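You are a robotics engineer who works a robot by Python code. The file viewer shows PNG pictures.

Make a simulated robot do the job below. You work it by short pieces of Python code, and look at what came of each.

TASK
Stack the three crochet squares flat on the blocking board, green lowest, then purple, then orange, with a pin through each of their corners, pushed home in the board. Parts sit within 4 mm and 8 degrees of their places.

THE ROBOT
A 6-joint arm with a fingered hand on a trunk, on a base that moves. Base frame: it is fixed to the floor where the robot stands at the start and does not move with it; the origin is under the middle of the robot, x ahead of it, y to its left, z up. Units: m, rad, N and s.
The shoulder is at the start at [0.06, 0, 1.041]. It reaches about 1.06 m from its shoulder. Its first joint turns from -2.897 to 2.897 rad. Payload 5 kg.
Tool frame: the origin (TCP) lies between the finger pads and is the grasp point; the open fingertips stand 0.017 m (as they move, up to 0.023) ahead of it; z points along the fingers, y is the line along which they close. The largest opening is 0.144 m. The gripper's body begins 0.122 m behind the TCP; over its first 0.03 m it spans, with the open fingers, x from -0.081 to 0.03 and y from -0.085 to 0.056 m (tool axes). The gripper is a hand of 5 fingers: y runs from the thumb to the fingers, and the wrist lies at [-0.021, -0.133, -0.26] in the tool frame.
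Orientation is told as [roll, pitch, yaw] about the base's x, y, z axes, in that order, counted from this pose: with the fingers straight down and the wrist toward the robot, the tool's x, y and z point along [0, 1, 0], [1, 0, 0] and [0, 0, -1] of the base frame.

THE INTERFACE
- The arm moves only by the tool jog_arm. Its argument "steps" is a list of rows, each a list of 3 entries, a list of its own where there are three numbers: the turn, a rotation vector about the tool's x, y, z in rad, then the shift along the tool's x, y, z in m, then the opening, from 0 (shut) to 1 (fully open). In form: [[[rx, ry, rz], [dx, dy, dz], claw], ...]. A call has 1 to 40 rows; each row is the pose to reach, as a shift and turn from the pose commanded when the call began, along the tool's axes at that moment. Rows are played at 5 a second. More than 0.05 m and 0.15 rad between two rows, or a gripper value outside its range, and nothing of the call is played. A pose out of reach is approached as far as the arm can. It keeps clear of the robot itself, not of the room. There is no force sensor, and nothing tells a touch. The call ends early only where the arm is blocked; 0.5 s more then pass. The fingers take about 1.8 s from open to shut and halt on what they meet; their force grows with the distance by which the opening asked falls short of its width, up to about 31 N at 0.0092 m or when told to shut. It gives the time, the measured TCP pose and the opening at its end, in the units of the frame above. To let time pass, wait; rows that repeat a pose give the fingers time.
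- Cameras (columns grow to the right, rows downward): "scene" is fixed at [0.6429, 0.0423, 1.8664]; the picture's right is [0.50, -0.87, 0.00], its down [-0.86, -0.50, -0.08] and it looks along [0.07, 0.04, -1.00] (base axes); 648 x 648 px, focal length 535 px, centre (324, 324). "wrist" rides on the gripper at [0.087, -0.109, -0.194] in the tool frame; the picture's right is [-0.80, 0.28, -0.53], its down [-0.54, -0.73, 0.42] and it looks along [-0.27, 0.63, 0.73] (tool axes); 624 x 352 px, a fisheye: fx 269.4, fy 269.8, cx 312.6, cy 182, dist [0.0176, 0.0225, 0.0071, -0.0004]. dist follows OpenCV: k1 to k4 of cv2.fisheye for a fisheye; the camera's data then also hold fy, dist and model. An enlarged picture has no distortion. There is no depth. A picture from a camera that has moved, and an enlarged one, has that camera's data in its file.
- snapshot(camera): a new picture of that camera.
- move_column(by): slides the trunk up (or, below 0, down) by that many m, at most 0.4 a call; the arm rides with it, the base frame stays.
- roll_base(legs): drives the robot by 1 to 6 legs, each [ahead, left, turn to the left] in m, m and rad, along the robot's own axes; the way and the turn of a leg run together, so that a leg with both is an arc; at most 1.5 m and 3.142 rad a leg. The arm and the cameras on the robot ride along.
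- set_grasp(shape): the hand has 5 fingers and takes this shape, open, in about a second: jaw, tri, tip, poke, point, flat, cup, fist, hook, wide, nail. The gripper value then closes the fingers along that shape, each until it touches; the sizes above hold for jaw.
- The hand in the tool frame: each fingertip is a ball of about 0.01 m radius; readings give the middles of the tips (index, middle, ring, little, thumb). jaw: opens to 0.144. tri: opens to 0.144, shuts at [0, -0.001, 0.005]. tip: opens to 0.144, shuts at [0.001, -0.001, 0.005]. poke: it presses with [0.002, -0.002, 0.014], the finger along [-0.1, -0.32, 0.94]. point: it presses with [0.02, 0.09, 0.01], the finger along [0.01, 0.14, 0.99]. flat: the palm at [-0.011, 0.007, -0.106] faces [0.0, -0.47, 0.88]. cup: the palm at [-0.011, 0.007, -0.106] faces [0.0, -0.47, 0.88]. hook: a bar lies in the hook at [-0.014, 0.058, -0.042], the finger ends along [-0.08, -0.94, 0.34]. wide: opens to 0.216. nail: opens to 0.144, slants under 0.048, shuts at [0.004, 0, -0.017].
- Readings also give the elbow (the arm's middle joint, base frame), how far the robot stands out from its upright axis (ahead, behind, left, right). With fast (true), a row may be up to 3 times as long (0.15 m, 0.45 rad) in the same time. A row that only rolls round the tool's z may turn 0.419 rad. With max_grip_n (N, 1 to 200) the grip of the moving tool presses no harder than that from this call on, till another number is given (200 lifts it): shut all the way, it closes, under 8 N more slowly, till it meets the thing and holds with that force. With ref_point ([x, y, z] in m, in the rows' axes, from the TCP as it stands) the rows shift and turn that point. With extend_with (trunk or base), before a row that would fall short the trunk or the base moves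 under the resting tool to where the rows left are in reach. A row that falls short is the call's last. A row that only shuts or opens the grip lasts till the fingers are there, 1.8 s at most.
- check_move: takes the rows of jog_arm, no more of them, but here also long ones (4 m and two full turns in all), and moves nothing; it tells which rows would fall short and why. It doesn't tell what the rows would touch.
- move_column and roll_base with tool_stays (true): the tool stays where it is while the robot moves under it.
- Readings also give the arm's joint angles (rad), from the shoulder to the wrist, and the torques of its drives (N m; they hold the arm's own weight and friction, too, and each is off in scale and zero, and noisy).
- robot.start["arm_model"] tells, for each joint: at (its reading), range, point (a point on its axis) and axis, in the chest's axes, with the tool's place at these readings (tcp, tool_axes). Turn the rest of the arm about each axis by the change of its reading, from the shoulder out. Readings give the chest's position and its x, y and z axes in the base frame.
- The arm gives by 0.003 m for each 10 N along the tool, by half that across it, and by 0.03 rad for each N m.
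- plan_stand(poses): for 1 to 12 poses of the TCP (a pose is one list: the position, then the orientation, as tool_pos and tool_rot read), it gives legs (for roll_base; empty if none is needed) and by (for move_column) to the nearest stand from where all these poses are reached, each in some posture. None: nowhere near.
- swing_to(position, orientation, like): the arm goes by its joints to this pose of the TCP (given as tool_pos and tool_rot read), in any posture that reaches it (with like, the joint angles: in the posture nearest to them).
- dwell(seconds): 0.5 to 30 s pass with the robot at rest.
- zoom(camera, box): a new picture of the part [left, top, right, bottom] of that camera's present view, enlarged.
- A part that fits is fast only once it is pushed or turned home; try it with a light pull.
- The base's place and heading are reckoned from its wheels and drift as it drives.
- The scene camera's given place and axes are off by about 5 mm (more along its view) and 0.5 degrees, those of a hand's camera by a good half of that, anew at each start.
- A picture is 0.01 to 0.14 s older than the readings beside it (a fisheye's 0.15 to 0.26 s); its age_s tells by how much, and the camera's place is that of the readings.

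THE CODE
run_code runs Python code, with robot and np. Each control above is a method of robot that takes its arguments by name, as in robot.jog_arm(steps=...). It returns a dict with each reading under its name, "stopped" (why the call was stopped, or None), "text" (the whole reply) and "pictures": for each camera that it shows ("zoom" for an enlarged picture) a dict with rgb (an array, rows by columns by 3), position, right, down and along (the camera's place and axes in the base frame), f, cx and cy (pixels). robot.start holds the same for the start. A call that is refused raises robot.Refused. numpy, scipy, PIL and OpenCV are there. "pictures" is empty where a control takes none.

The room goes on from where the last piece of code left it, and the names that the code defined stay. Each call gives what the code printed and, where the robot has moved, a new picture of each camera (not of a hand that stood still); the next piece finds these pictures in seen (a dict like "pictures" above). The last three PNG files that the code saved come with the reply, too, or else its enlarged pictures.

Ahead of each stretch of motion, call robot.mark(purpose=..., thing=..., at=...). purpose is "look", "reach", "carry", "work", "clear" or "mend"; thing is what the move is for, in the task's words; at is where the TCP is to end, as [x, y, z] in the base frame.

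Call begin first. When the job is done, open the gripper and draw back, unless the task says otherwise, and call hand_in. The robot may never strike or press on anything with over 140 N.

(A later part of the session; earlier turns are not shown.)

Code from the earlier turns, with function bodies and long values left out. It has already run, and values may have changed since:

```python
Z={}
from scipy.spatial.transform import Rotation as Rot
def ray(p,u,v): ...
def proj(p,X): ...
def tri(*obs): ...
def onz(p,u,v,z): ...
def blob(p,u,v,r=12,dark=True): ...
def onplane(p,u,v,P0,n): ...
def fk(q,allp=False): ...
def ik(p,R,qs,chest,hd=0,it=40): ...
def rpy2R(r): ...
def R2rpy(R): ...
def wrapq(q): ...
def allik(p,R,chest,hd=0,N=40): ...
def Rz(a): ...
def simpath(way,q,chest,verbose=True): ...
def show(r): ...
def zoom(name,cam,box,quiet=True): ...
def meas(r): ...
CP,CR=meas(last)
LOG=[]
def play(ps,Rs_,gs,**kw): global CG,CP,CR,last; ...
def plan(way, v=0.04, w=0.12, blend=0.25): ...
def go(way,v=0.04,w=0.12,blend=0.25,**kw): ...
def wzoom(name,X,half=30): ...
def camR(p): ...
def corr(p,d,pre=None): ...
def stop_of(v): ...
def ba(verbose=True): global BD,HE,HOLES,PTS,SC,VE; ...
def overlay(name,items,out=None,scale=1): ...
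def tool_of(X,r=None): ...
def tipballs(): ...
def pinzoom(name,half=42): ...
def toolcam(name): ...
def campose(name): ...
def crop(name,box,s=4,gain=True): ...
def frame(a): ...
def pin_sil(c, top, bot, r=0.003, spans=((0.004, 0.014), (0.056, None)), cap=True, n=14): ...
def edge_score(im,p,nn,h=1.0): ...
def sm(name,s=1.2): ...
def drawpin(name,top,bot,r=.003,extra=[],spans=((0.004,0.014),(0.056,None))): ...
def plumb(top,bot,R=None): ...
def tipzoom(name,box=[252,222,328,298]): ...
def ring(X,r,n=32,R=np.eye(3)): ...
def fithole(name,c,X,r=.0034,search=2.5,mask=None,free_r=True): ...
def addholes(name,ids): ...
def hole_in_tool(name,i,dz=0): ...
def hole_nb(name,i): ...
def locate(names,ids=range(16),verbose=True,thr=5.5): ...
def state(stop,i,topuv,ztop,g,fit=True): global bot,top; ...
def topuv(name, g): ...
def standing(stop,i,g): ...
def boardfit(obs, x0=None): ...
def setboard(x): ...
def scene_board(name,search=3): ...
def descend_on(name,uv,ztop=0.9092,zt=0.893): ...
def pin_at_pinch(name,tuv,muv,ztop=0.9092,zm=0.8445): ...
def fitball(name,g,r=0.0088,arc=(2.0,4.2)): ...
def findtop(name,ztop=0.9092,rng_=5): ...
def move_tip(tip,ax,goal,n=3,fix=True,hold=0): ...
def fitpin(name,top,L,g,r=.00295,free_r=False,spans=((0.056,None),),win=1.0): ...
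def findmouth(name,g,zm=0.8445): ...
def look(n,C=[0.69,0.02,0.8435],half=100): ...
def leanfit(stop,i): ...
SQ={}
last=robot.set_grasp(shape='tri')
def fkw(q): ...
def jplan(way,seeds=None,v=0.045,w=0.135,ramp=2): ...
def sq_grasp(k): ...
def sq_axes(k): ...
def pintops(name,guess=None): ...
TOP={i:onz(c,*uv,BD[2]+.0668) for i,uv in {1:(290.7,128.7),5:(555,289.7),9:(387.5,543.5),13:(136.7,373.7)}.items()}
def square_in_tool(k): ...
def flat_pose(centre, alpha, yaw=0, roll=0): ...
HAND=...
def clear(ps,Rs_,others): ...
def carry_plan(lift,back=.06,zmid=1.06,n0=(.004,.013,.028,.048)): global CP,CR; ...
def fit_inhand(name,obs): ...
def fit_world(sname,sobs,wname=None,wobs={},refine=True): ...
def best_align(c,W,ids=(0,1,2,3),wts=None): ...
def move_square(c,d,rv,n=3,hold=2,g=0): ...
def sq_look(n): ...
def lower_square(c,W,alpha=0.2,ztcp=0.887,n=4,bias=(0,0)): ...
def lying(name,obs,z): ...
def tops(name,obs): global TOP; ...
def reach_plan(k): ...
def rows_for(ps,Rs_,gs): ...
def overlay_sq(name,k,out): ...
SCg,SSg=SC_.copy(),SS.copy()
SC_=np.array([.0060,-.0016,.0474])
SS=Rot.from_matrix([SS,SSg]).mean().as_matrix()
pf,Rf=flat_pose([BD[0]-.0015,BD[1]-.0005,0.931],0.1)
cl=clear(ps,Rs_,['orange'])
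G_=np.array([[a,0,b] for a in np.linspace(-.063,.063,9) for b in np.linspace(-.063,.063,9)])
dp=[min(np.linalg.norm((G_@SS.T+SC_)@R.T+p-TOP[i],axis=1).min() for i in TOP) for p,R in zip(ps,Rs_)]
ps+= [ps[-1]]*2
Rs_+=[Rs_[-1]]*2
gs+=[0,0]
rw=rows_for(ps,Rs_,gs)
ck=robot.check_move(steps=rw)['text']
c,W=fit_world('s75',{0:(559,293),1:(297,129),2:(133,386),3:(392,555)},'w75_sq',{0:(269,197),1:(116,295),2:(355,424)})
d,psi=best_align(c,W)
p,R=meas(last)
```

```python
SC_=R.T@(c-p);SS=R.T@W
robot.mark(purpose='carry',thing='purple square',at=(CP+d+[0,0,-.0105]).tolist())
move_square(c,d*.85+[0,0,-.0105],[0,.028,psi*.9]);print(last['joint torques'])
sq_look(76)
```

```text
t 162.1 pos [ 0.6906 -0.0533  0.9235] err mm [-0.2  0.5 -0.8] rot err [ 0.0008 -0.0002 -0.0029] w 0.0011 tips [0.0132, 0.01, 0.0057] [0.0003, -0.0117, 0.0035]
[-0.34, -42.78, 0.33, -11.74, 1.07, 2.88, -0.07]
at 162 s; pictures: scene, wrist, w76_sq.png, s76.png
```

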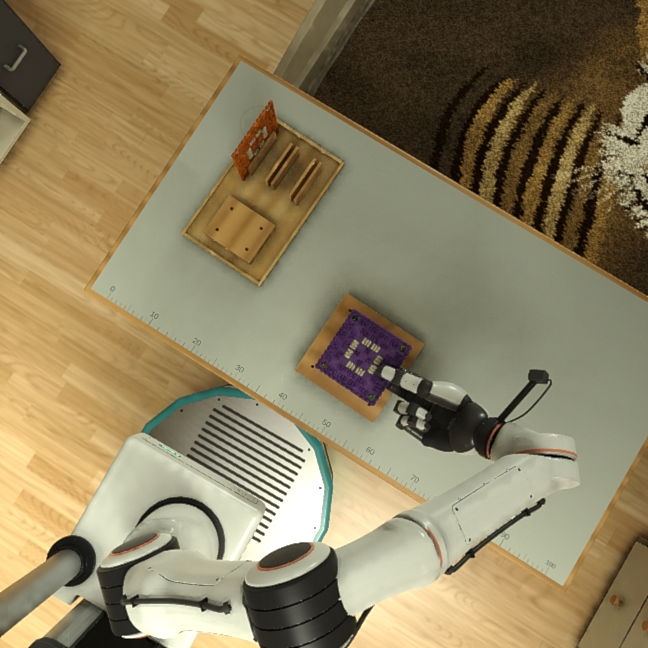

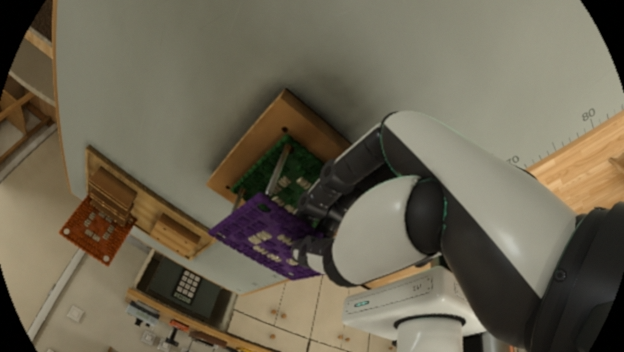

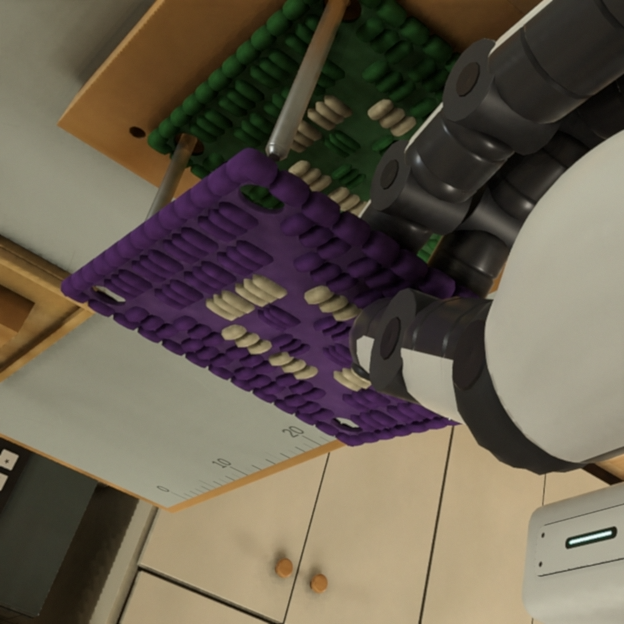

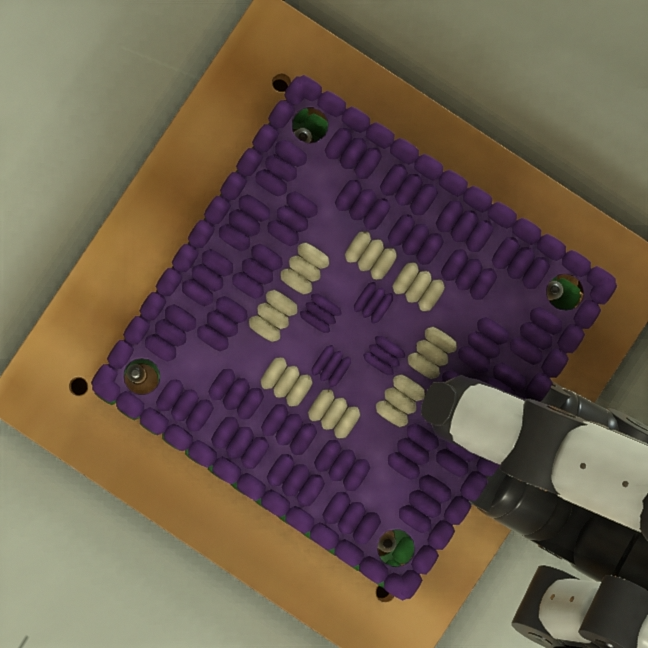

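```python
c,W=fit_world('s76',{0:(565,292),1:(310,125),2:(142,378),3:(396,548)},'w76_sq',{0:(261,198),1:(108,295),2:(346,424)})
d,psi=best_align(c,W)
p,R=meas(last);print(R.T@(c-p),R.T@W,W)
```

```text
dx [ 0.0008 -0.0003  0.0005 -0.0023 -0.0013 -0.0017  0.0001 -0.0007 -0.0004] res 0.6
 hole over pin 5 [-0.7 -1.4 15.8]
 hole over pin 1 [ 3.3 -0.2  6.8]
 hole over pin 13 [-0.  -2.1  5.9]
 hole over pin 9 [ 0.1 -1.6 14.9]
align [-1.28  0.99  0.31] residual mm [1.9 2.1 1.9 1.2]
[ 0.0053 -0.0024  0.046 ] [[ 0.9931  0.0459  0.1075]
 [-0.0439  0.9988 -0.0215]
 [-0.1083  0.0166  0.994 ]] [[ 0.9971  0.0026  0.0763]
 [-0.0758 -0.0905  0.993 ]
 [ 0.0095 -0.9959 -0.09  ]]
at 162 s; pictures: none, as the robot has not moved
```

```python
SC_=R.T@(c-p);SS=R.T@W
cc=CP+CR@SC_;dd=d*.75;rv=np.array([0,0,psi*.7])
Rn=Rot.from_rotvec(rv).as_matrix()@CR
zs=[0,-.001,-.004,-.008,-.012,-.016,-.019,-.019]
pp=[cc+dd+[0,0,z]-Rn@SC_ for z in zs]
robot.mark(purpose='carry',thing='purple square',at=pp[-1].tolist())
play(pp,[Rn]*len(pp),[0]*len(pp));print(last['joint torques'],last['fingertips'])
sq_look(77)
```

```text
t 163.8 pos [ 0.6894 -0.0534  0.9058] err mm [-0.6 -0.3  0.5] rot err [0.0043 0.0003 0.0028] w 0.0011 tips [0.0132, 0.01, 0.0057] [0.0003, -0.0117, 0.0035]
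[0.0, -43.45, 0.31, -11.85, 1.03, 2.99, -0.04] [[0.0132, 0.01, 0.0057], [-0.0133, 0.011, 0.0053], [-0.0366, -0.0064, -0.0927], [-0.0522, -0.0066, -0.1003], [0.0003, -0.0117, 0.0035]]
at 164 s; pictures: scene, wrist, w77_sq.png, s77.png
```

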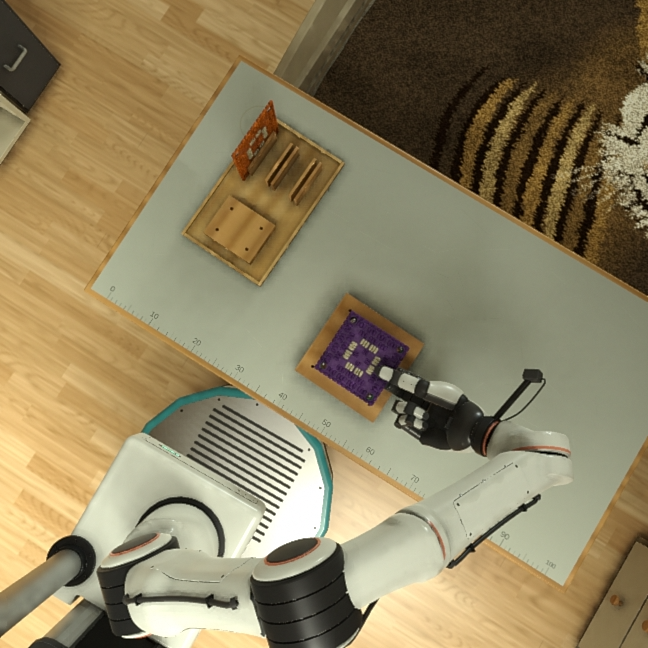

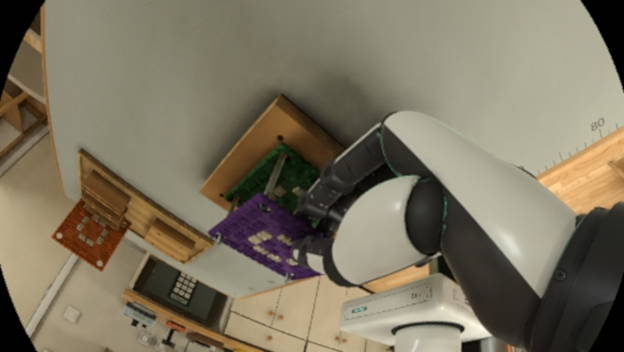

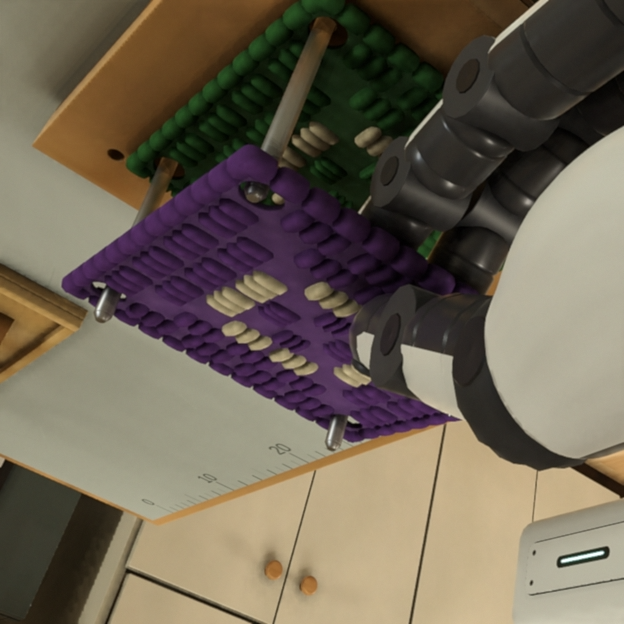

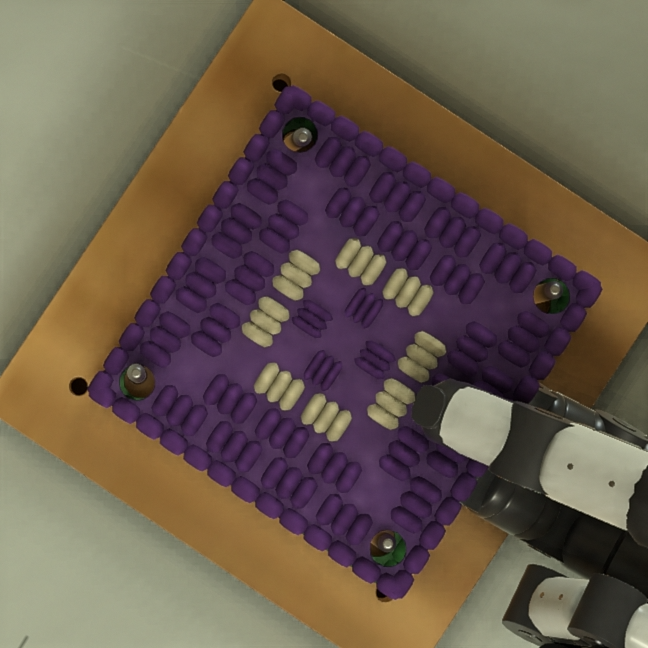

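```python
c,W=fit_world('s77',{0:(552,295),1:(300,135),2:(137,381),3:(388,548)},'w77_sq',{0:(262,195),1:(109,293),2:(347,421)})
p,R=meas(last);SC_=R.T@(c-p);SS=R.T@W
robot.mark(purpose='carry',thing='purple square',at=[float(p[0]),float(p[1]),0.8975])
lower_square(c,W,alpha=0.21,ztcp=0.8975,n=4,bias=(-.0005,0));print(last['joint torques'],last['fingertips'])
sq_look(78)
```

```text
dx [-0.0004  0.001  -0.0008  0.0046 -0.001   0.0017  0.0001 -0.0007 -0.0008] res 0.8
 hole over pin 5 [-2.2 -0.1 -2.9]
 hole over pin 1 [  0.9   1.3 -11.1]
 hole over pin 13 [ -2.4  -1.6 -12.1]
 hole over pin 9 [-1.4 -1.2 -3.9]
d [ 0.0018  0.0012 -0.0143] rv [-0.1269  0.0184 -0.008 ]
t 165.0 pos [ 0.6905 -0.0504  0.8963] err mm [-1.   0.6 -0.7] rot err [ 0.0034 -0.0004  0.0056] w 0.0012 tips [0.0132, 0.01, 0.0057] [0.0003, -0.0117, 0.0035]
[-0.62, -40.8, 0.66, -12.54, 0.93, 2.7, -0.08] [[0.0132, 0.01, 0.0057], [-0.0133, 0.011, 0.0053], [-0.0366, -0.0064, -0.0927], [-0.0522, -0.0066, -0.1003], [0.0003, -0.0117, 0.0035]]
at 165 s; pictures: scene, wrist, w78_sq.png, s78.png
```

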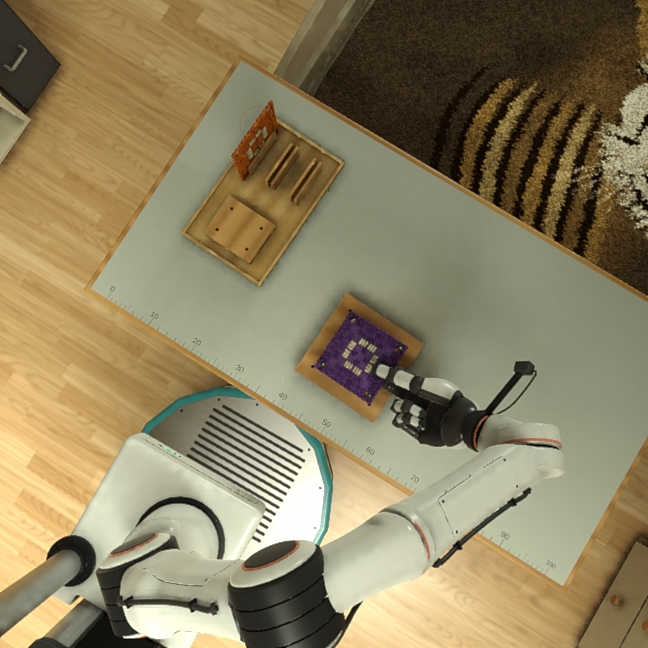

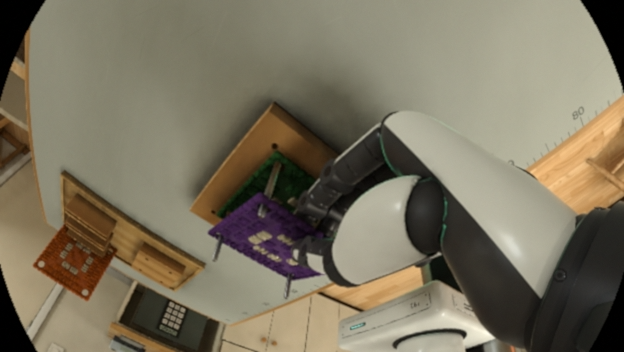

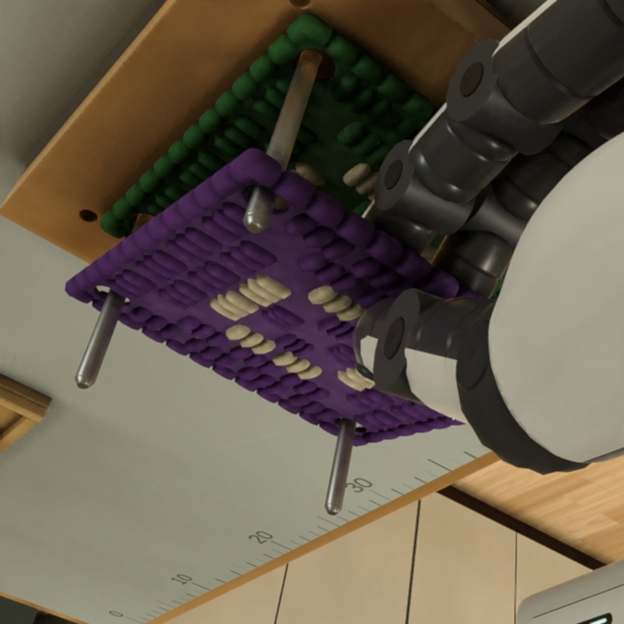

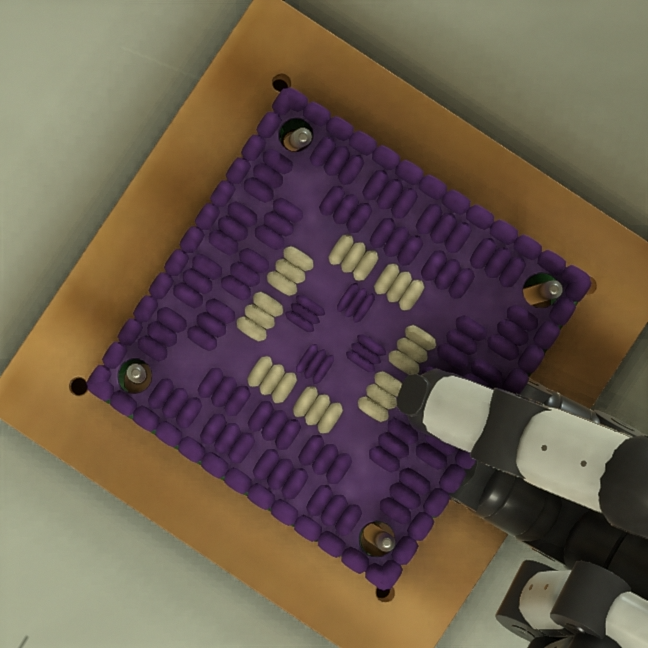

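```python
yb=Rz(BD[3])@np.array([0,1,0.]);p0=CP+[0,0,.002]
pp=[p0,p0]+[p0-yb*a+[0,0,z] for a,z in zip((.004,.010,.017,.024,.032,.042,.05),(.001,.001,.002,.002,.003,.004,.005))]
robot.mark(purpose='clear',thing='purple square',at=pp[-1].tolist())
play(pp[:2],[CR]*2,[0,0.07]);print(last['joint torques'])
play(pp[2:],[CR]*7,[.07]*7);print(last['joint torques'])
sq_look(79)
```

```text
t 166.3 pos [ 0.6925 -0.0511  0.8983] err mm [ 1.  -0.1 -0.7] rot err [ 0.0022 -0.0011 -0.0013] w 0.0073 tips [0.0134, 0.0151, 0.0051] [0.0003, -0.0158, 0.005]
[-0.04, -41.07, 0.49, -12.31, 0.88, 2.63, -0.1]
t 168.2 pos [ 0.6885 -0.1004  0.9016] err mm [ 0.7  0.4 -2.4] rot err [ 0.0041 -0.0016  0.0027] w 0.0091 tips [0.0115, 0.0157, 0.0047] [0.0003, -0.0158, 0.005]
[-0.1, -42.54, 0.18, -12.76, 0.78, 2.64, -0.09]
at 168 s; pictures: scene, wrist, w79_sq.png, s79.png
```

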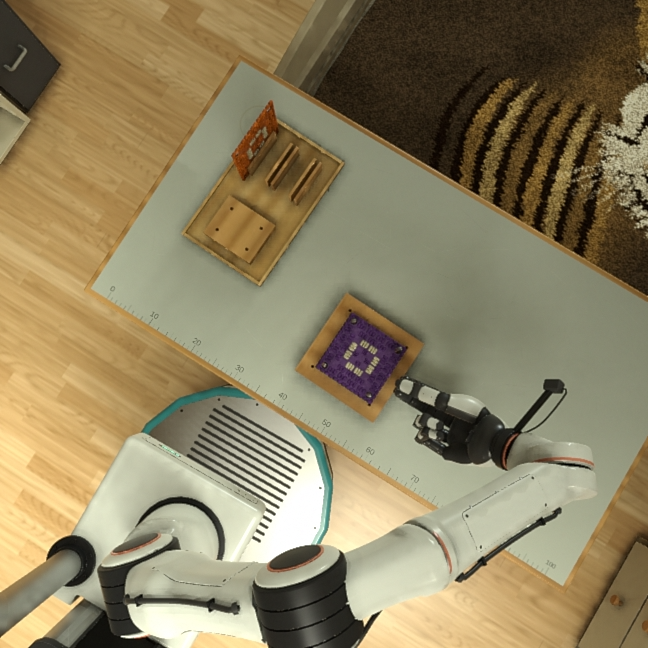

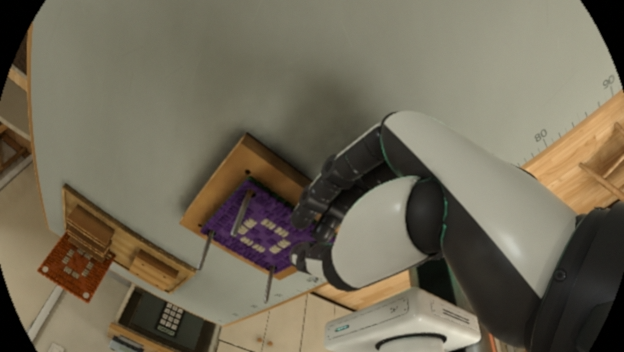

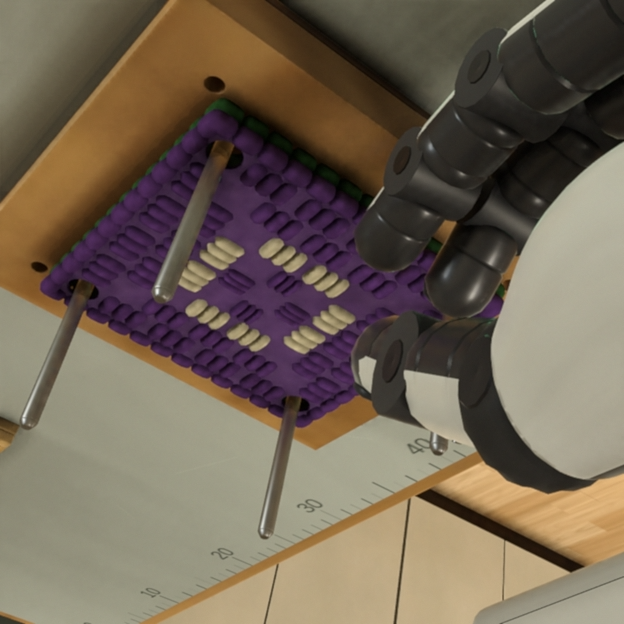

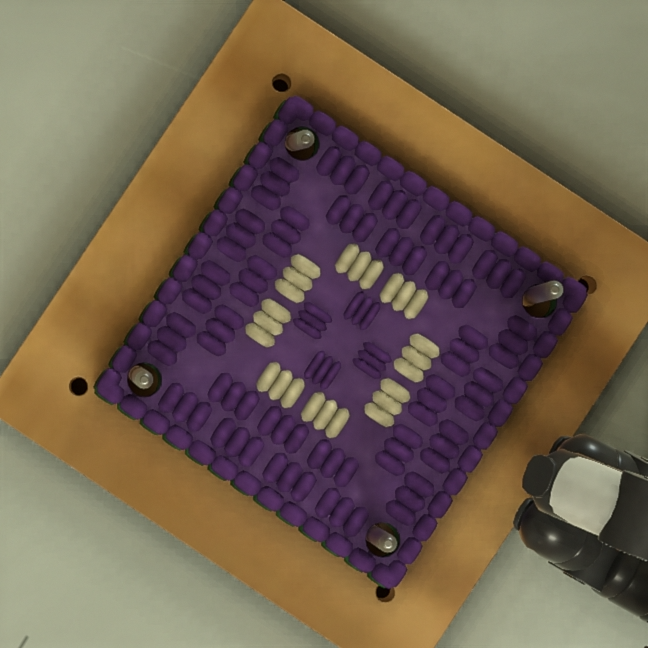

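```python
lying('s79',{0:(540,300),1:(302.5,143),2:(144.5,380),3:(382,539.5)},BD[2]+.010)
tops('s79',{1:(306,138),5:(555.5,289),9:(389,544),13:(145.5,378)})
ps,Rs_,gs,qs=reach_plan('orange')
print(len(ps));print(np.round(ps,3));print(np.round(qs[[0,5,10,15,20,-1]],2))
print(HAND.shape,HAND.min(0),HAND.max(0))
def hand_clear(ps,Rs_,ks):
    out=[]
    for p,R in zip(ps,Rs_):
        X=HAND@R.T+p;m=9
        for k in ks:
            e,n=sq_axes(k);D=X-(SQ[k][0]-[0,0,.0587]);d=np.stack([np.abs(D@e)-.063,np.abs(D@n)-.004,D[:,2]-.063],1).clip(0);m=min(m,np.linalg.norm(d,axis=1).min())
        out.append((round(float(m),3),round(float(min(np.linalg.norm(X-TOP[i],axis=1).min() for i in TOP)),3),round(float(X[:,2].min()),3)))
    return out
print(hand_clear(ps,Rs_,['orange']))
rw=rows_for(ps,Rs_,gs);print(np.linalg.norm(np.diff([r[0] for r in rw],axis=0),axis=1).max(),np.linalg.norm(np.diff([r[1] for r in rw],axis=0),axis=1).max());print(robot.check_move(steps=rw)['text'])
zoom('s80','scene',[200,80,320,200])
```

```text
centre offset mm [-0.2 -3.1] turn deg 0.0 scale 1.002
{1: array([-3.9, -3.4]), 5: array([ 0.4, -0.3]), 9: array([-0.5, -0.6]), 13: array([ 0. , -3.6])}
28
[[ 0.686 -0.099  0.925]
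 [ 0.689 -0.095  0.968]
 [ 0.705 -0.091  0.982]
 [ 0.719 -0.08   0.989]
 [ 0.733 -0.068  0.994]
 [ 0.746 -0.055  0.999]
 [ 0.759 -0.042  1.003]
 [ 0.771 -0.027  1.007]
 [ 0.782 -0.012  1.011]
 [ 0.793  0.004  1.013]
 [ 0.804  0.02   1.016]
 [ 0.814  0.036  1.018]
 [ 0.824  0.054  1.019]
 [ 0.834  0.072  1.02 ]
 [ 0.843  0.09   1.02 ]
 [ 0.851  0.109  1.019]
 [ 0.86   0.128  1.019]
 [ 0.869  0.148  1.018]
 [ 0.877  0.168  1.017]
 [ 0.886  0.189  1.016]
 [ 0.895  0.211  1.016]
 [ 0.903  0.233  1.016]
 [ 0.912  0.257  1.015]
 [ 0.92   0.282  1.015]
 [ 0.929  0.308  1.015]
 [ 0.938  0.336  1.014]
 [ 0.953  0.363  1.   ]
 [ 0.953  0.365  0.979]]
[[ 0.78  0.69  0.    1.41 -0.23  1.97  0.06]
 [ 0.63  0.67  0.    1.22 -0.23  2.05 -0.27]
 [ 0.44  0.71  0.    1.06 -0.17  1.99 -0.68]
 [ 0.25  0.76  0.    0.93 -0.09  1.91 -1.08]
 [ 0.07  0.8   0.    0.84  0.01  1.79 -1.49]
 [-0.16  0.88  0.    0.79  0.2   1.51 -1.95]]
(7, 3) [-0.082 -0.133 -0.26 ] [ 0.11   0.056 -0.04 ]
[(0.571, 0.102, 0.884), (0.567, 0.097, 0.927), (0.557, 0.104, 0.939), (0.541, 0.1, 0.944), (0.525, 0.085, 0.949), (0.507, 0.075, 0.954), (0.488, 0.072, 0.959), (0.467, 0.077, 0.964), (0.443, 0.09, 0.969), (0.418, 0.108, 0.975), (0.393, 0.129, 0.98), (0.368, 0.152, 0.986), (0.342, 0.163, 0.992), (0.317, 0.177, 0.997), (0.292, 0.193, 1.002), (0.268, 0.211, 1.006), (0.245, 0.231, 1.011), (0.224, 0.251, 1.016), (0.202, 0.273, 1.021), (0.176, 0.296, 1.027), (0.152, 0.306, 1.032), (0.13, 0.315, 1.037), (0.112, 0.325, 1.042), (0.101, 0.337, 1.048), (0.098, 0.349, 1.052), (0.104, 0.363, 1.056), (0.104, 0.354, 1.045), (0.086, 0.341, 1.024)]
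0.1305447697872897 0.04323873908806511
every row is in reach
fingertips at the last pose, as now bent (base frame): [[0.942, 0.38, 0.973], [0.966, 0.379, 0.976], [0.977, 0.353, 1.064], [0.991, 0.351, 1.075], [0.952, 0.349, 0.974]]
at 168 s; pictures: scene, wrist, s80.png
```

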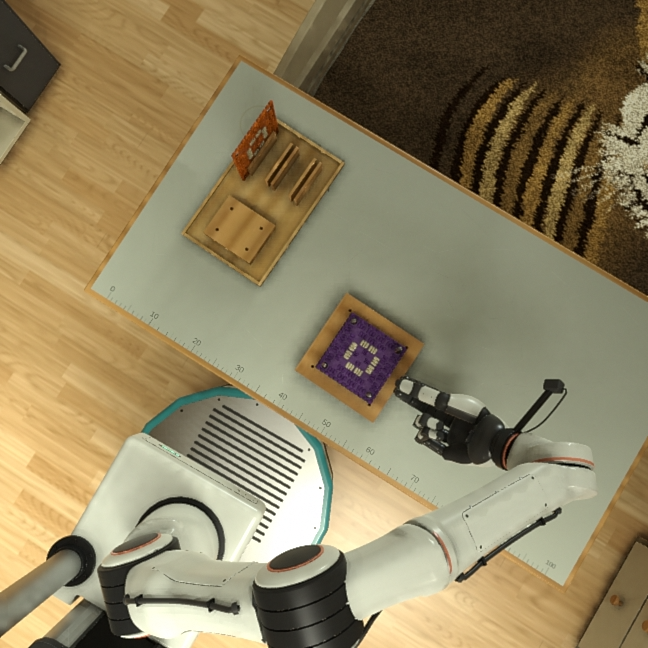

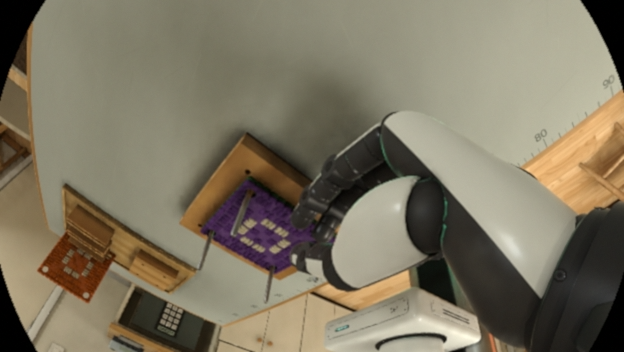

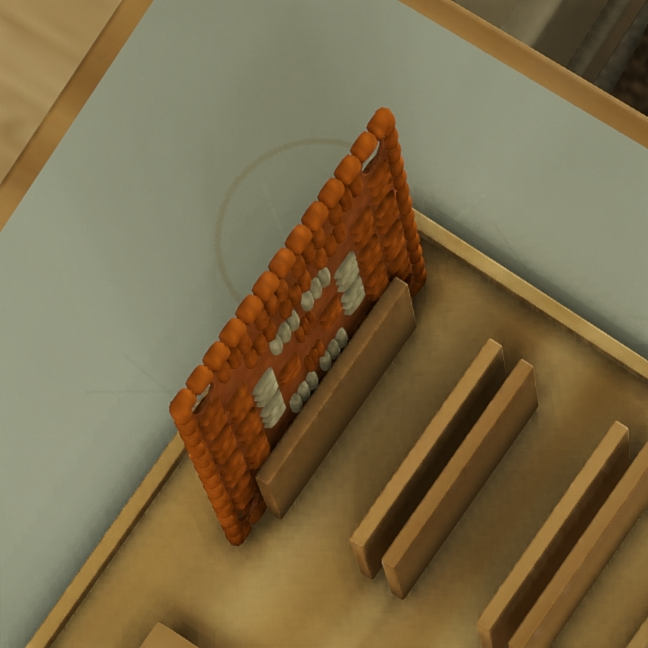

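```python
pg,Rg=sq_grasp('orange')
robot.mark(purpose='reach',thing='orange square',at=pg.tolist())
play(ps+[ps[-1]],Rs_+[Rs_[-1]],gs+[gs[-1]])
wzoom('w81_sq',pg+[0,0,-.02],85)
overlay_sq('w81_sq','orange','ov.png')
```

```text
t 175.0 pos [0.9506 0.3642 0.9801] err mm [-2.5 -0.4  1.1] rot err [ 0.0007 -0.0051  0.0011] w 0.0244 tips [0.0122, 0.0222, 0.0047] [-0.0004, -0.0229, 0.0039]
at 175 s; pictures: scene, wrist, w81_sq.png, ov.png
```

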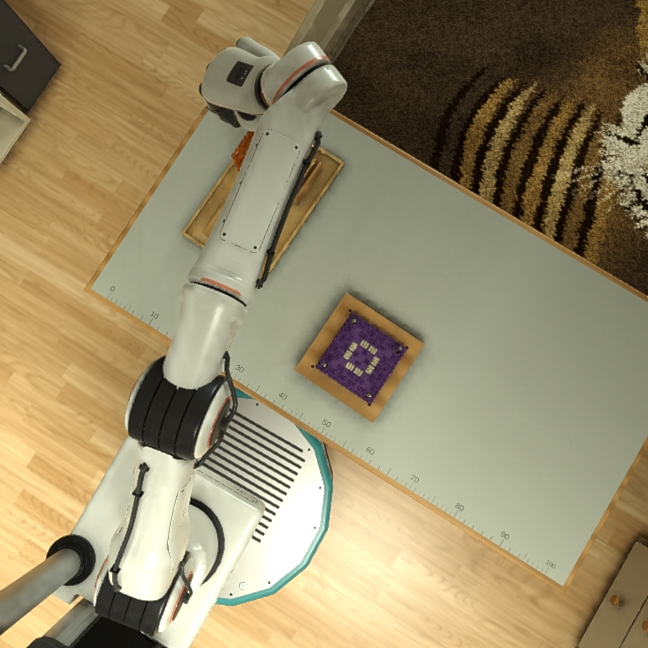

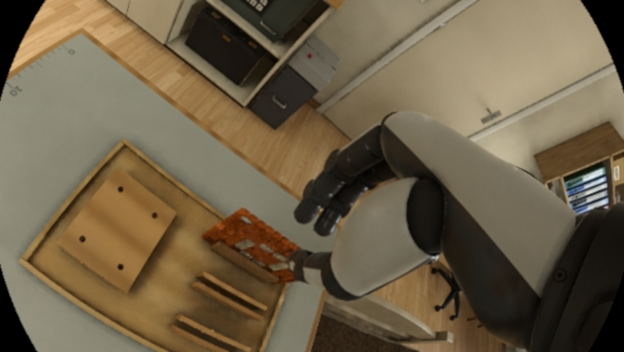

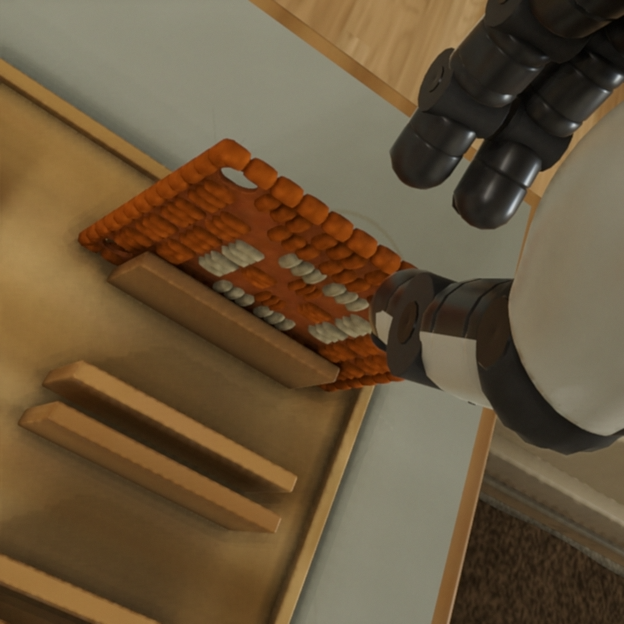

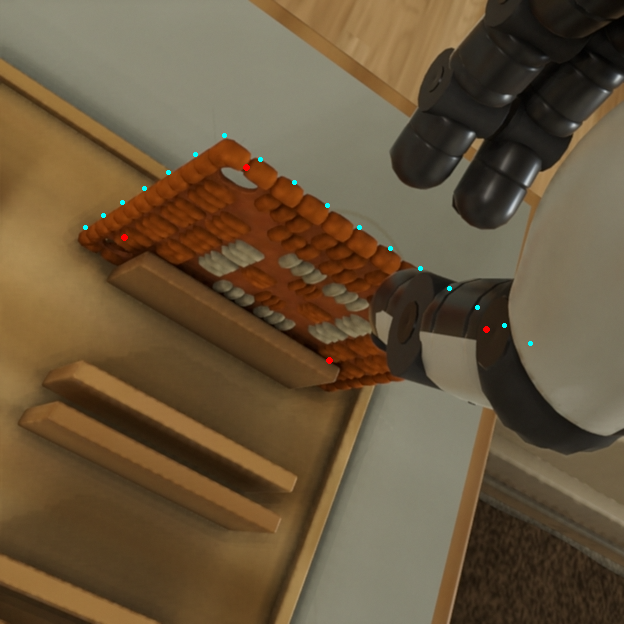

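```python
def on_z_rel(name,k,uv,z,hx):
    c=corr(Z[name],HE);X=onz(c,*uv,z);e,n=sq_axes(k);D=X-(SQ[k][0]+e*hx);return np.round([D@e*1e3,D@n*1e3],1)
print('purple hole',on_z_rel('w73_sq','purple',(243,165),.9408,-.05))
print('orange hole',on_z_rel('w81_sq','orange',(238,177),.9408,-.05))
print('purple corner',on_z_rel('w73_sq','purple',(232,140),.9495,-.058))
print('orange corner',on_z_rel('w81_sq','orange',(228,152),.9495,-.058))
c=corr(Z['s80'],SC);e,n=sq_axes('orange')
for uv in [(181,403),(383,122),(283,262)]:
    D=onz(c,*uv,.9495)-SQ['orange'][0];print(np.round([D@e*1e3,D@n*1e3],1))
wzoom('w82_sq',pg+[0,0,-.02],85);print(Z['w82_sq'].get('age_s'),Z['w81_sq'].get('age_s'))
```

```text
purple hole [-1.1  0.3]
orange hole [-0.9 -4. ]
purple corner [-1.8  0.3]
orange corner [-1.4 -3.8]
[-60.7   1.1]
[55.7 -0.9]
[-2.4 -0.1]
0.231 0.231
at 175 s; pictures: w82_sq.png
```

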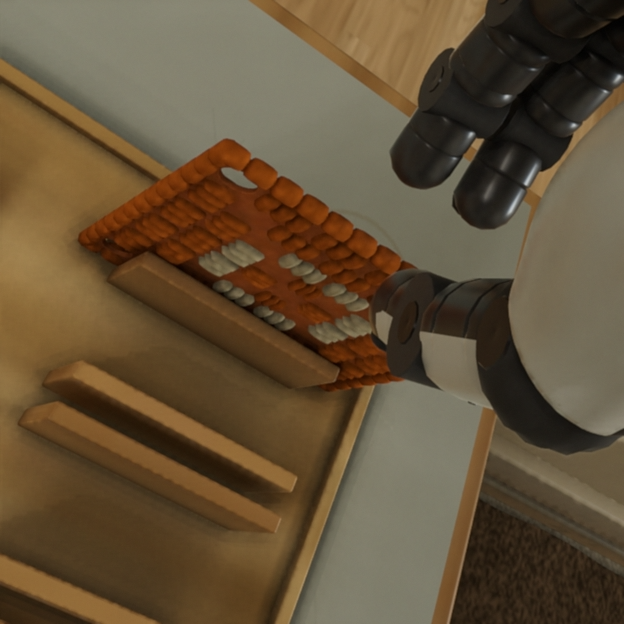

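```python
e,n=sq_axes('orange')
goal=pg+[.0005,0,0]-n*.002
robot.mark(purpose='reach',thing='orange square',at=goal.tolist())
play(*plan([(goal+[0,0,.028],Rg,.17),(goal,Rg,.17)],v=0.014))
wzoom('w83_sq',pg+[0,0,-.03],85);overlay_sq('w83_sq','orange','ov.png')
```

```text
t 176.3 pos [0.9527 0.3617 0.9404] err mm [-0.7 -0.9  1.4] rot err [-0.0012 -0.0029  0.0021] w 0.0244 tips [0.0122, 0.0222, 0.0047] [-0.0004, -0.0229, 0.0039]
at 176 s; pictures: scene, wrist, w83_sq.png, ov.png
```

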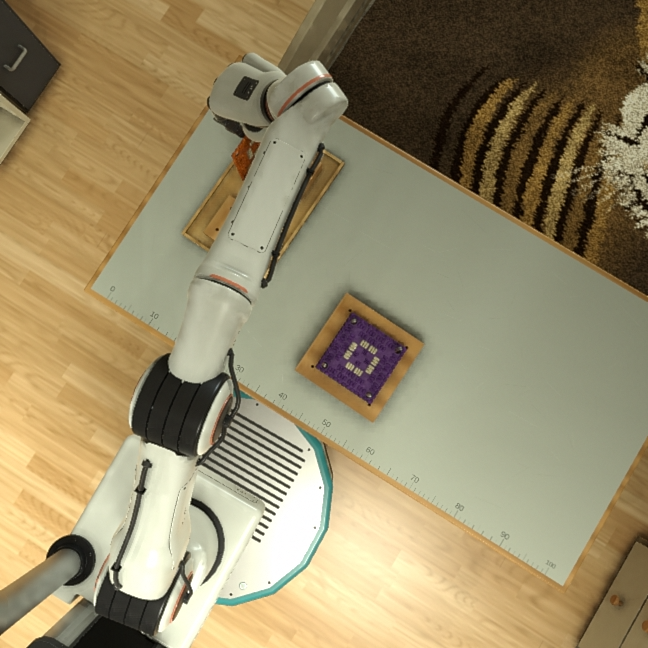

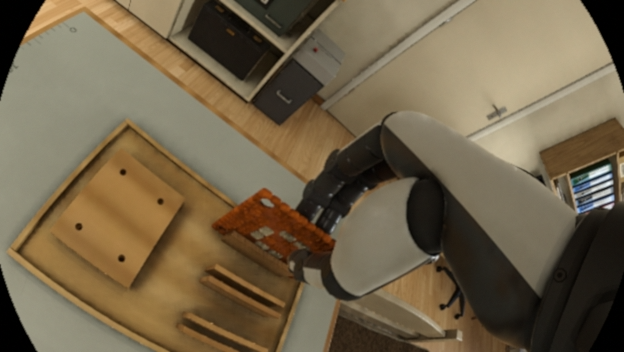

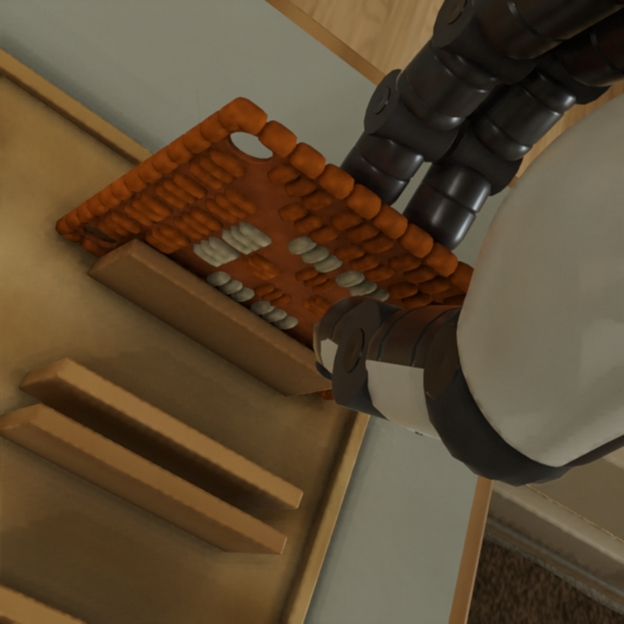

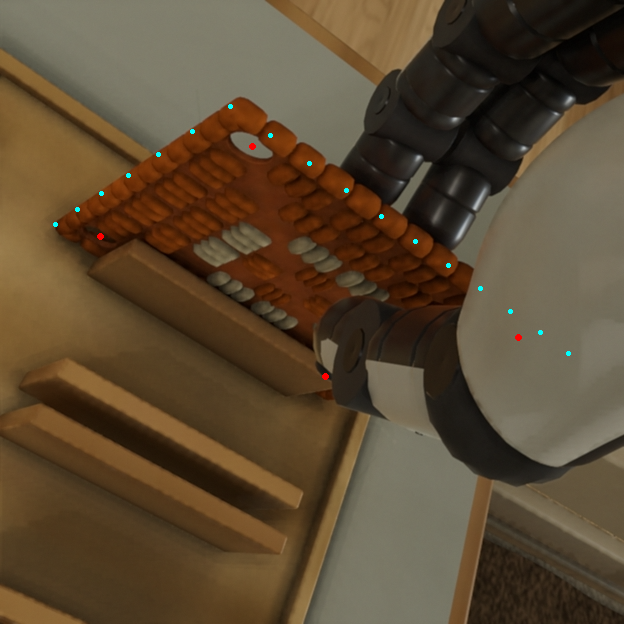

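```python
goal=pg+[.0005,0,-.0012]+n*.0003
play([goal,goal,goal],[CR]*3,[.13,0,0],max_grip_n=16)
print(last['fingertips'],last['joint torques'])
wzoom('w84_sq',pg+[0,0,-.03],85)
SCp,SSp=SC_.copy(),SS.copy()
print(square_in_tool('orange'),SCp,SSp)
```

```text
t 178.3 pos [0.9511 0.3644 0.9382] err mm [-2.5 -0.5  0.4] rot err [-0.0013 -0.0039  0.0021] w 0.0015 tips [0.0137, 0.0106, 0.0056] [0.0013, -0.0129, 0.0037]
[[0.0137, 0.0106, 0.0056], [-0.0126, 0.0103, 0.006], [-0.0361, -0.0093, -0.0893], [-0.0514, -0.0097, -0.0976], [0.0013, -0.0129, 0.0037]] [0.11, -53.88, 0.46, -16.42, 1.38, 0.77, 0.03]
(array([ 0.0039, -0.001 ,  0.0473]), array([[ 0.9923, -0.0022,  0.1237],
       [ 0.0021,  1.    ,  0.001 ],
       [-0.1237, -0.0007,  0.9923]])) [ 0.005  -0.0017  0.0471] [[ 0.9933  0.0473  0.1057]
 [-0.0448  0.9987 -0.026 ]
 [-0.1068  0.0211  0.9941]]
at 178 s; pictures: scene, wrist, w84_sq.png
```

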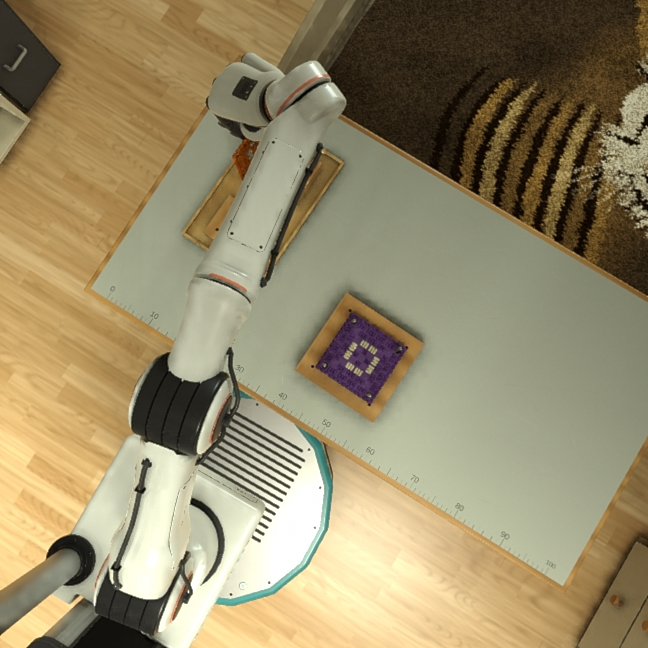

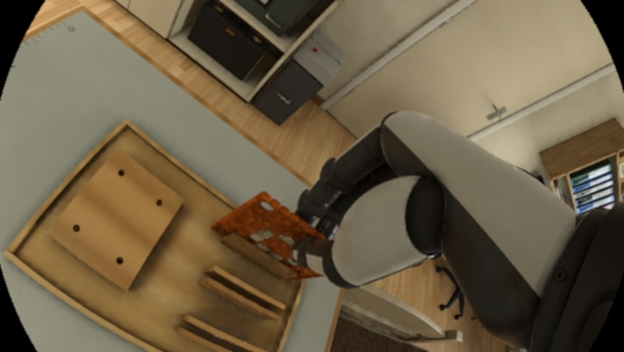

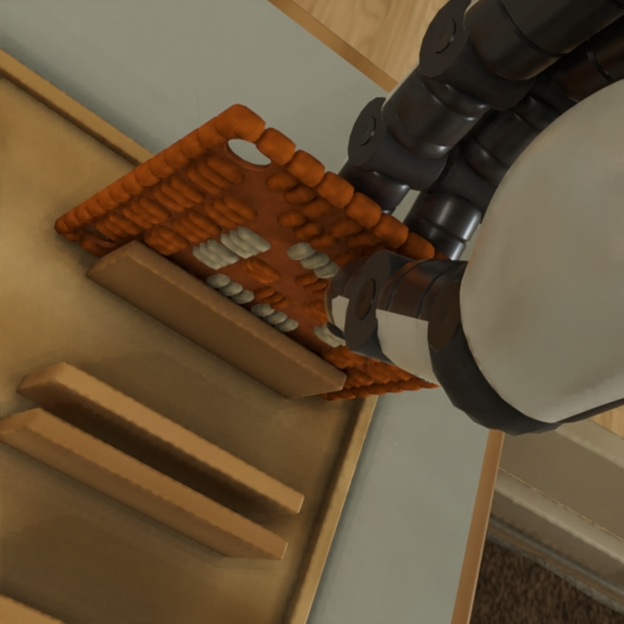

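```python
SC_=np.array([.0028,-.0019,.0468]);SS=Rot.from_matrix([SSp,SSg]).mean().as_matrix()
pf,Rf=flat_pose([BD[0]-.0012,BD[1]-.0022,0.9335],0.17)
ps,Rs_,gs,qs=carry_plan(.115,back=.05,zmid=1.05)
cl=clear(ps,Rs_,[])
dp=[min(np.linalg.norm((G_@SS.T+SC_)@R.T+p-TOP[i],axis=1).min() for i in TOP) for p,R in zip(ps,Rs_)]
print(len(ps),np.round(dp,3),[float(round(c[1],3)) for c in cl],[float(round(c[2],3)) for c in cl])
ps+= [ps[-1]]*2;Rs_+=[Rs_[-1]]*2;gs+=[0,0]
rw=rows_for(ps,Rs_,gs);print(np.linalg.norm(np.diff([r[0] for r in rw],axis=0),axis=1).max(),np.linalg.norm(np.diff([r[1] for r in rw],axis=0),axis=1).max())
ck=robot.check_move(steps=rw)['text'];print(ck)
if ck.startswith('every row') and min(dp)>.011 and min(dp[:-5])>.028:
    robot.mark(purpose='carry',thing='orange square',at=pf.tolist())
    play(ps,Rs_,gs);print(last['joint torques'],last['joint angles'])
    sq_look(85)
```

```text
32 [0.36  0.36  0.359 0.359 0.358 0.351 0.332 0.311 0.29  0.266 0.238 0.208 0.18  0.154 0.132 0.113 0.1   0.089 0.082 0.079 0.078 0.079 0.074 0.071
 0.069 0.068 0.068 0.068 0.068 0.066 0.038 0.016] [0.832, 0.841, 0.856, 0.876, 0.894, 0.93, 0.939, 0.934, 0.93, 0.928, 0.928, 0.928, 0.929, 0.931, 0.934, 0.937, 0.941, 0.945, 0.949, 0.952, 0.956, 0.959, 0.963, 0.966, 0.969, 0.971, 0.973, 0.975, 0.975, 0.974, 0.944, 0.923] [0.986, 0.995, 1.01, 1.03, 1.049, 1.086, 1.094, 1.089, 1.085, 1.08, 1.076, 1.071, 1.065, 1.059, 1.053, 1.047, 1.04, 1.033, 1.026, 1.018, 1.01, 1.003, 0.996, 0.988, 0.982, 0.975, 0.969, 0.963, 0.957, 0.95, 0.918, 0.896]
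0.13393429190928452 0.04418683702532038
every row is in reach
fingertips at the last pose, as now bent (base frame): [[0.704, -0.049, 0.928], [0.68, -0.05, 0.93], [0.661, -0.141, 0.967], [0.646, -0.149, 0.971], [0.694, -0.047, 0.952]]
t 186.3 pos [ 0.6918 -0.0538  0.9397] err mm [-0.9 -0.2 -0.9] rot err [-0.0019  0.0007  0.0001] w 0.0023 tips [0.0135, 0.0108, 0.0058] [0.0012, -0.0122, 0.0044]
[-0.44, -41.48, 0.29, -12.19, 1.05, 2.6, -0.06] [0.733, 0.62, 0.0, 1.511, -0.152, 1.937, 0.065]
at 186 s; pictures: scene, wrist, w85_sq.png, s85.png
```

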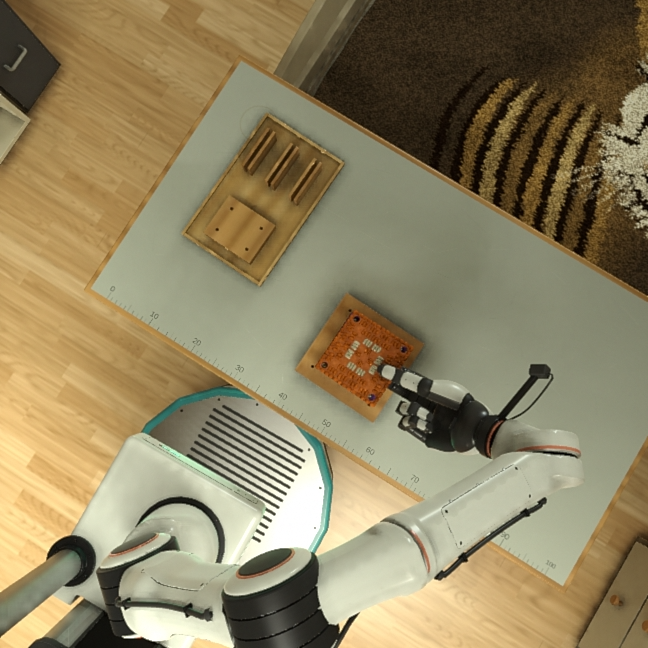

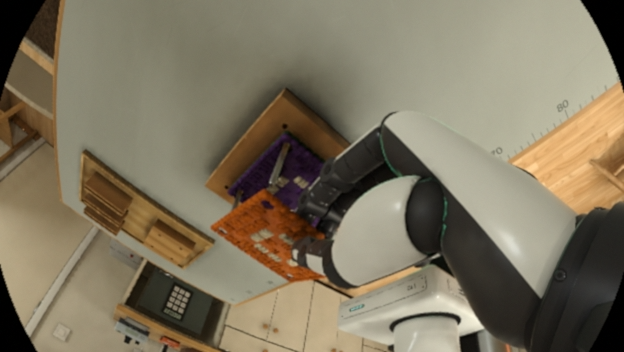

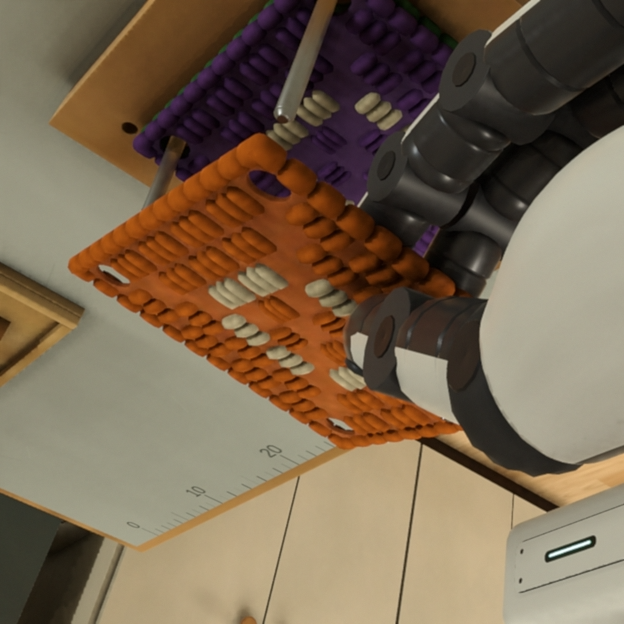

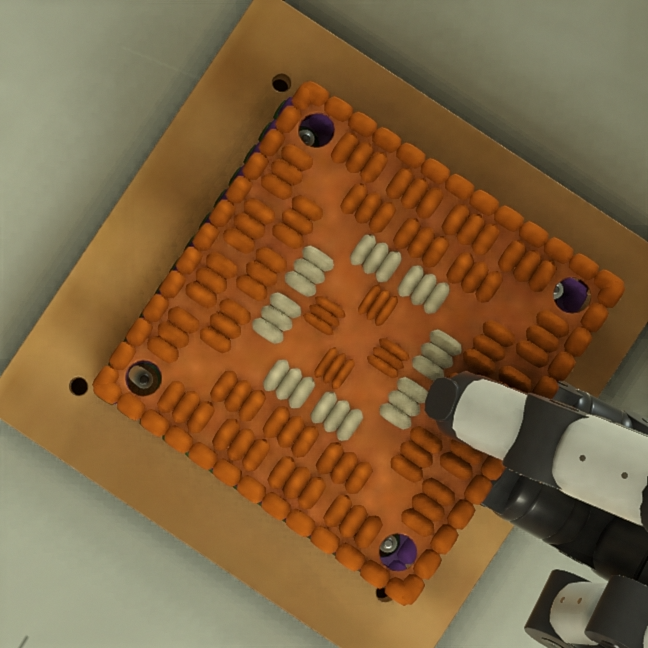

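```python
c,W=fit_world('s85',{0:(571,295),1:(316,130),2:(144,378),3:(398,552)},'w85_sq',{0:(270,184),1:(114,274),2:(342,426)})
d,psi=best_align(c,W)
p,R=meas(last);print(R.T@(c-p),R.T@W,W)
```

```text
dx [ 0.001  -0.0007 -0.0005 -0.0209  0.062  -0.02   -0.0008 -0.0003 -0.001 ] res 1.5
 hole over pin 5 [-2.  -2.8 28.9]
 hole over pin 1 [ 2.9 -1.7  9.3]
 hole over pin 13 [-0.6  0.5 15.4]
 hole over pin 9 [-0.8 -0.6 35. ]
align [-0.02  0.67  2.31] residual mm [1.4 1.9 1.9 1.1]
[ 0.0038 -0.0013  0.0461] [[ 0.992  -0.0342  0.1215]
 [ 0.0344  0.9994  0.0007]
 [-0.1215  0.0035  0.9926]] [[ 0.9937 -0.0776  0.0806]
 [-0.0942 -0.1903  0.9772]
 [-0.0605 -0.9787 -0.1964]]
at 186 s; pictures: none, as the robot has not moved
```

```python
SC_=R.T@(c-p);SS=R.T@W
Q1=Rot.from_rotvec([0.0,-.052,0]);W2=Q1.as_matrix()@W
d,psi=best_align(c,W2);Q=Rot.from_rotvec([0,0,psi*.9])*Q1
robot.mark(purpose='carry',thing='orange square',at=(CP+d+[0,0,-.006]).tolist())
move_square(c,d*.7+[0,0,-.006],Q.as_rotvec());print(last['joint torques'])
sq_look(86)
```

```text
align [-0.31  0.7   2.74] residual mm [1.6 2.  2.  1.4]
t 187.3 pos [ 0.6922 -0.0527  0.9329] err mm [-1.1  0.4 -1.6] rot err [-0.0016 -0.0003 -0.0055] w 0.0023 tips [0.0135, 0.0108, 0.0058] [0.0012, -0.0122, 0.0044]
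[-0.16, -41.77, 0.46, -12.15, 0.94, 2.6, -0.09]
at 187 s; pictures: scene, wrist, w86_sq.png, s86.png
```

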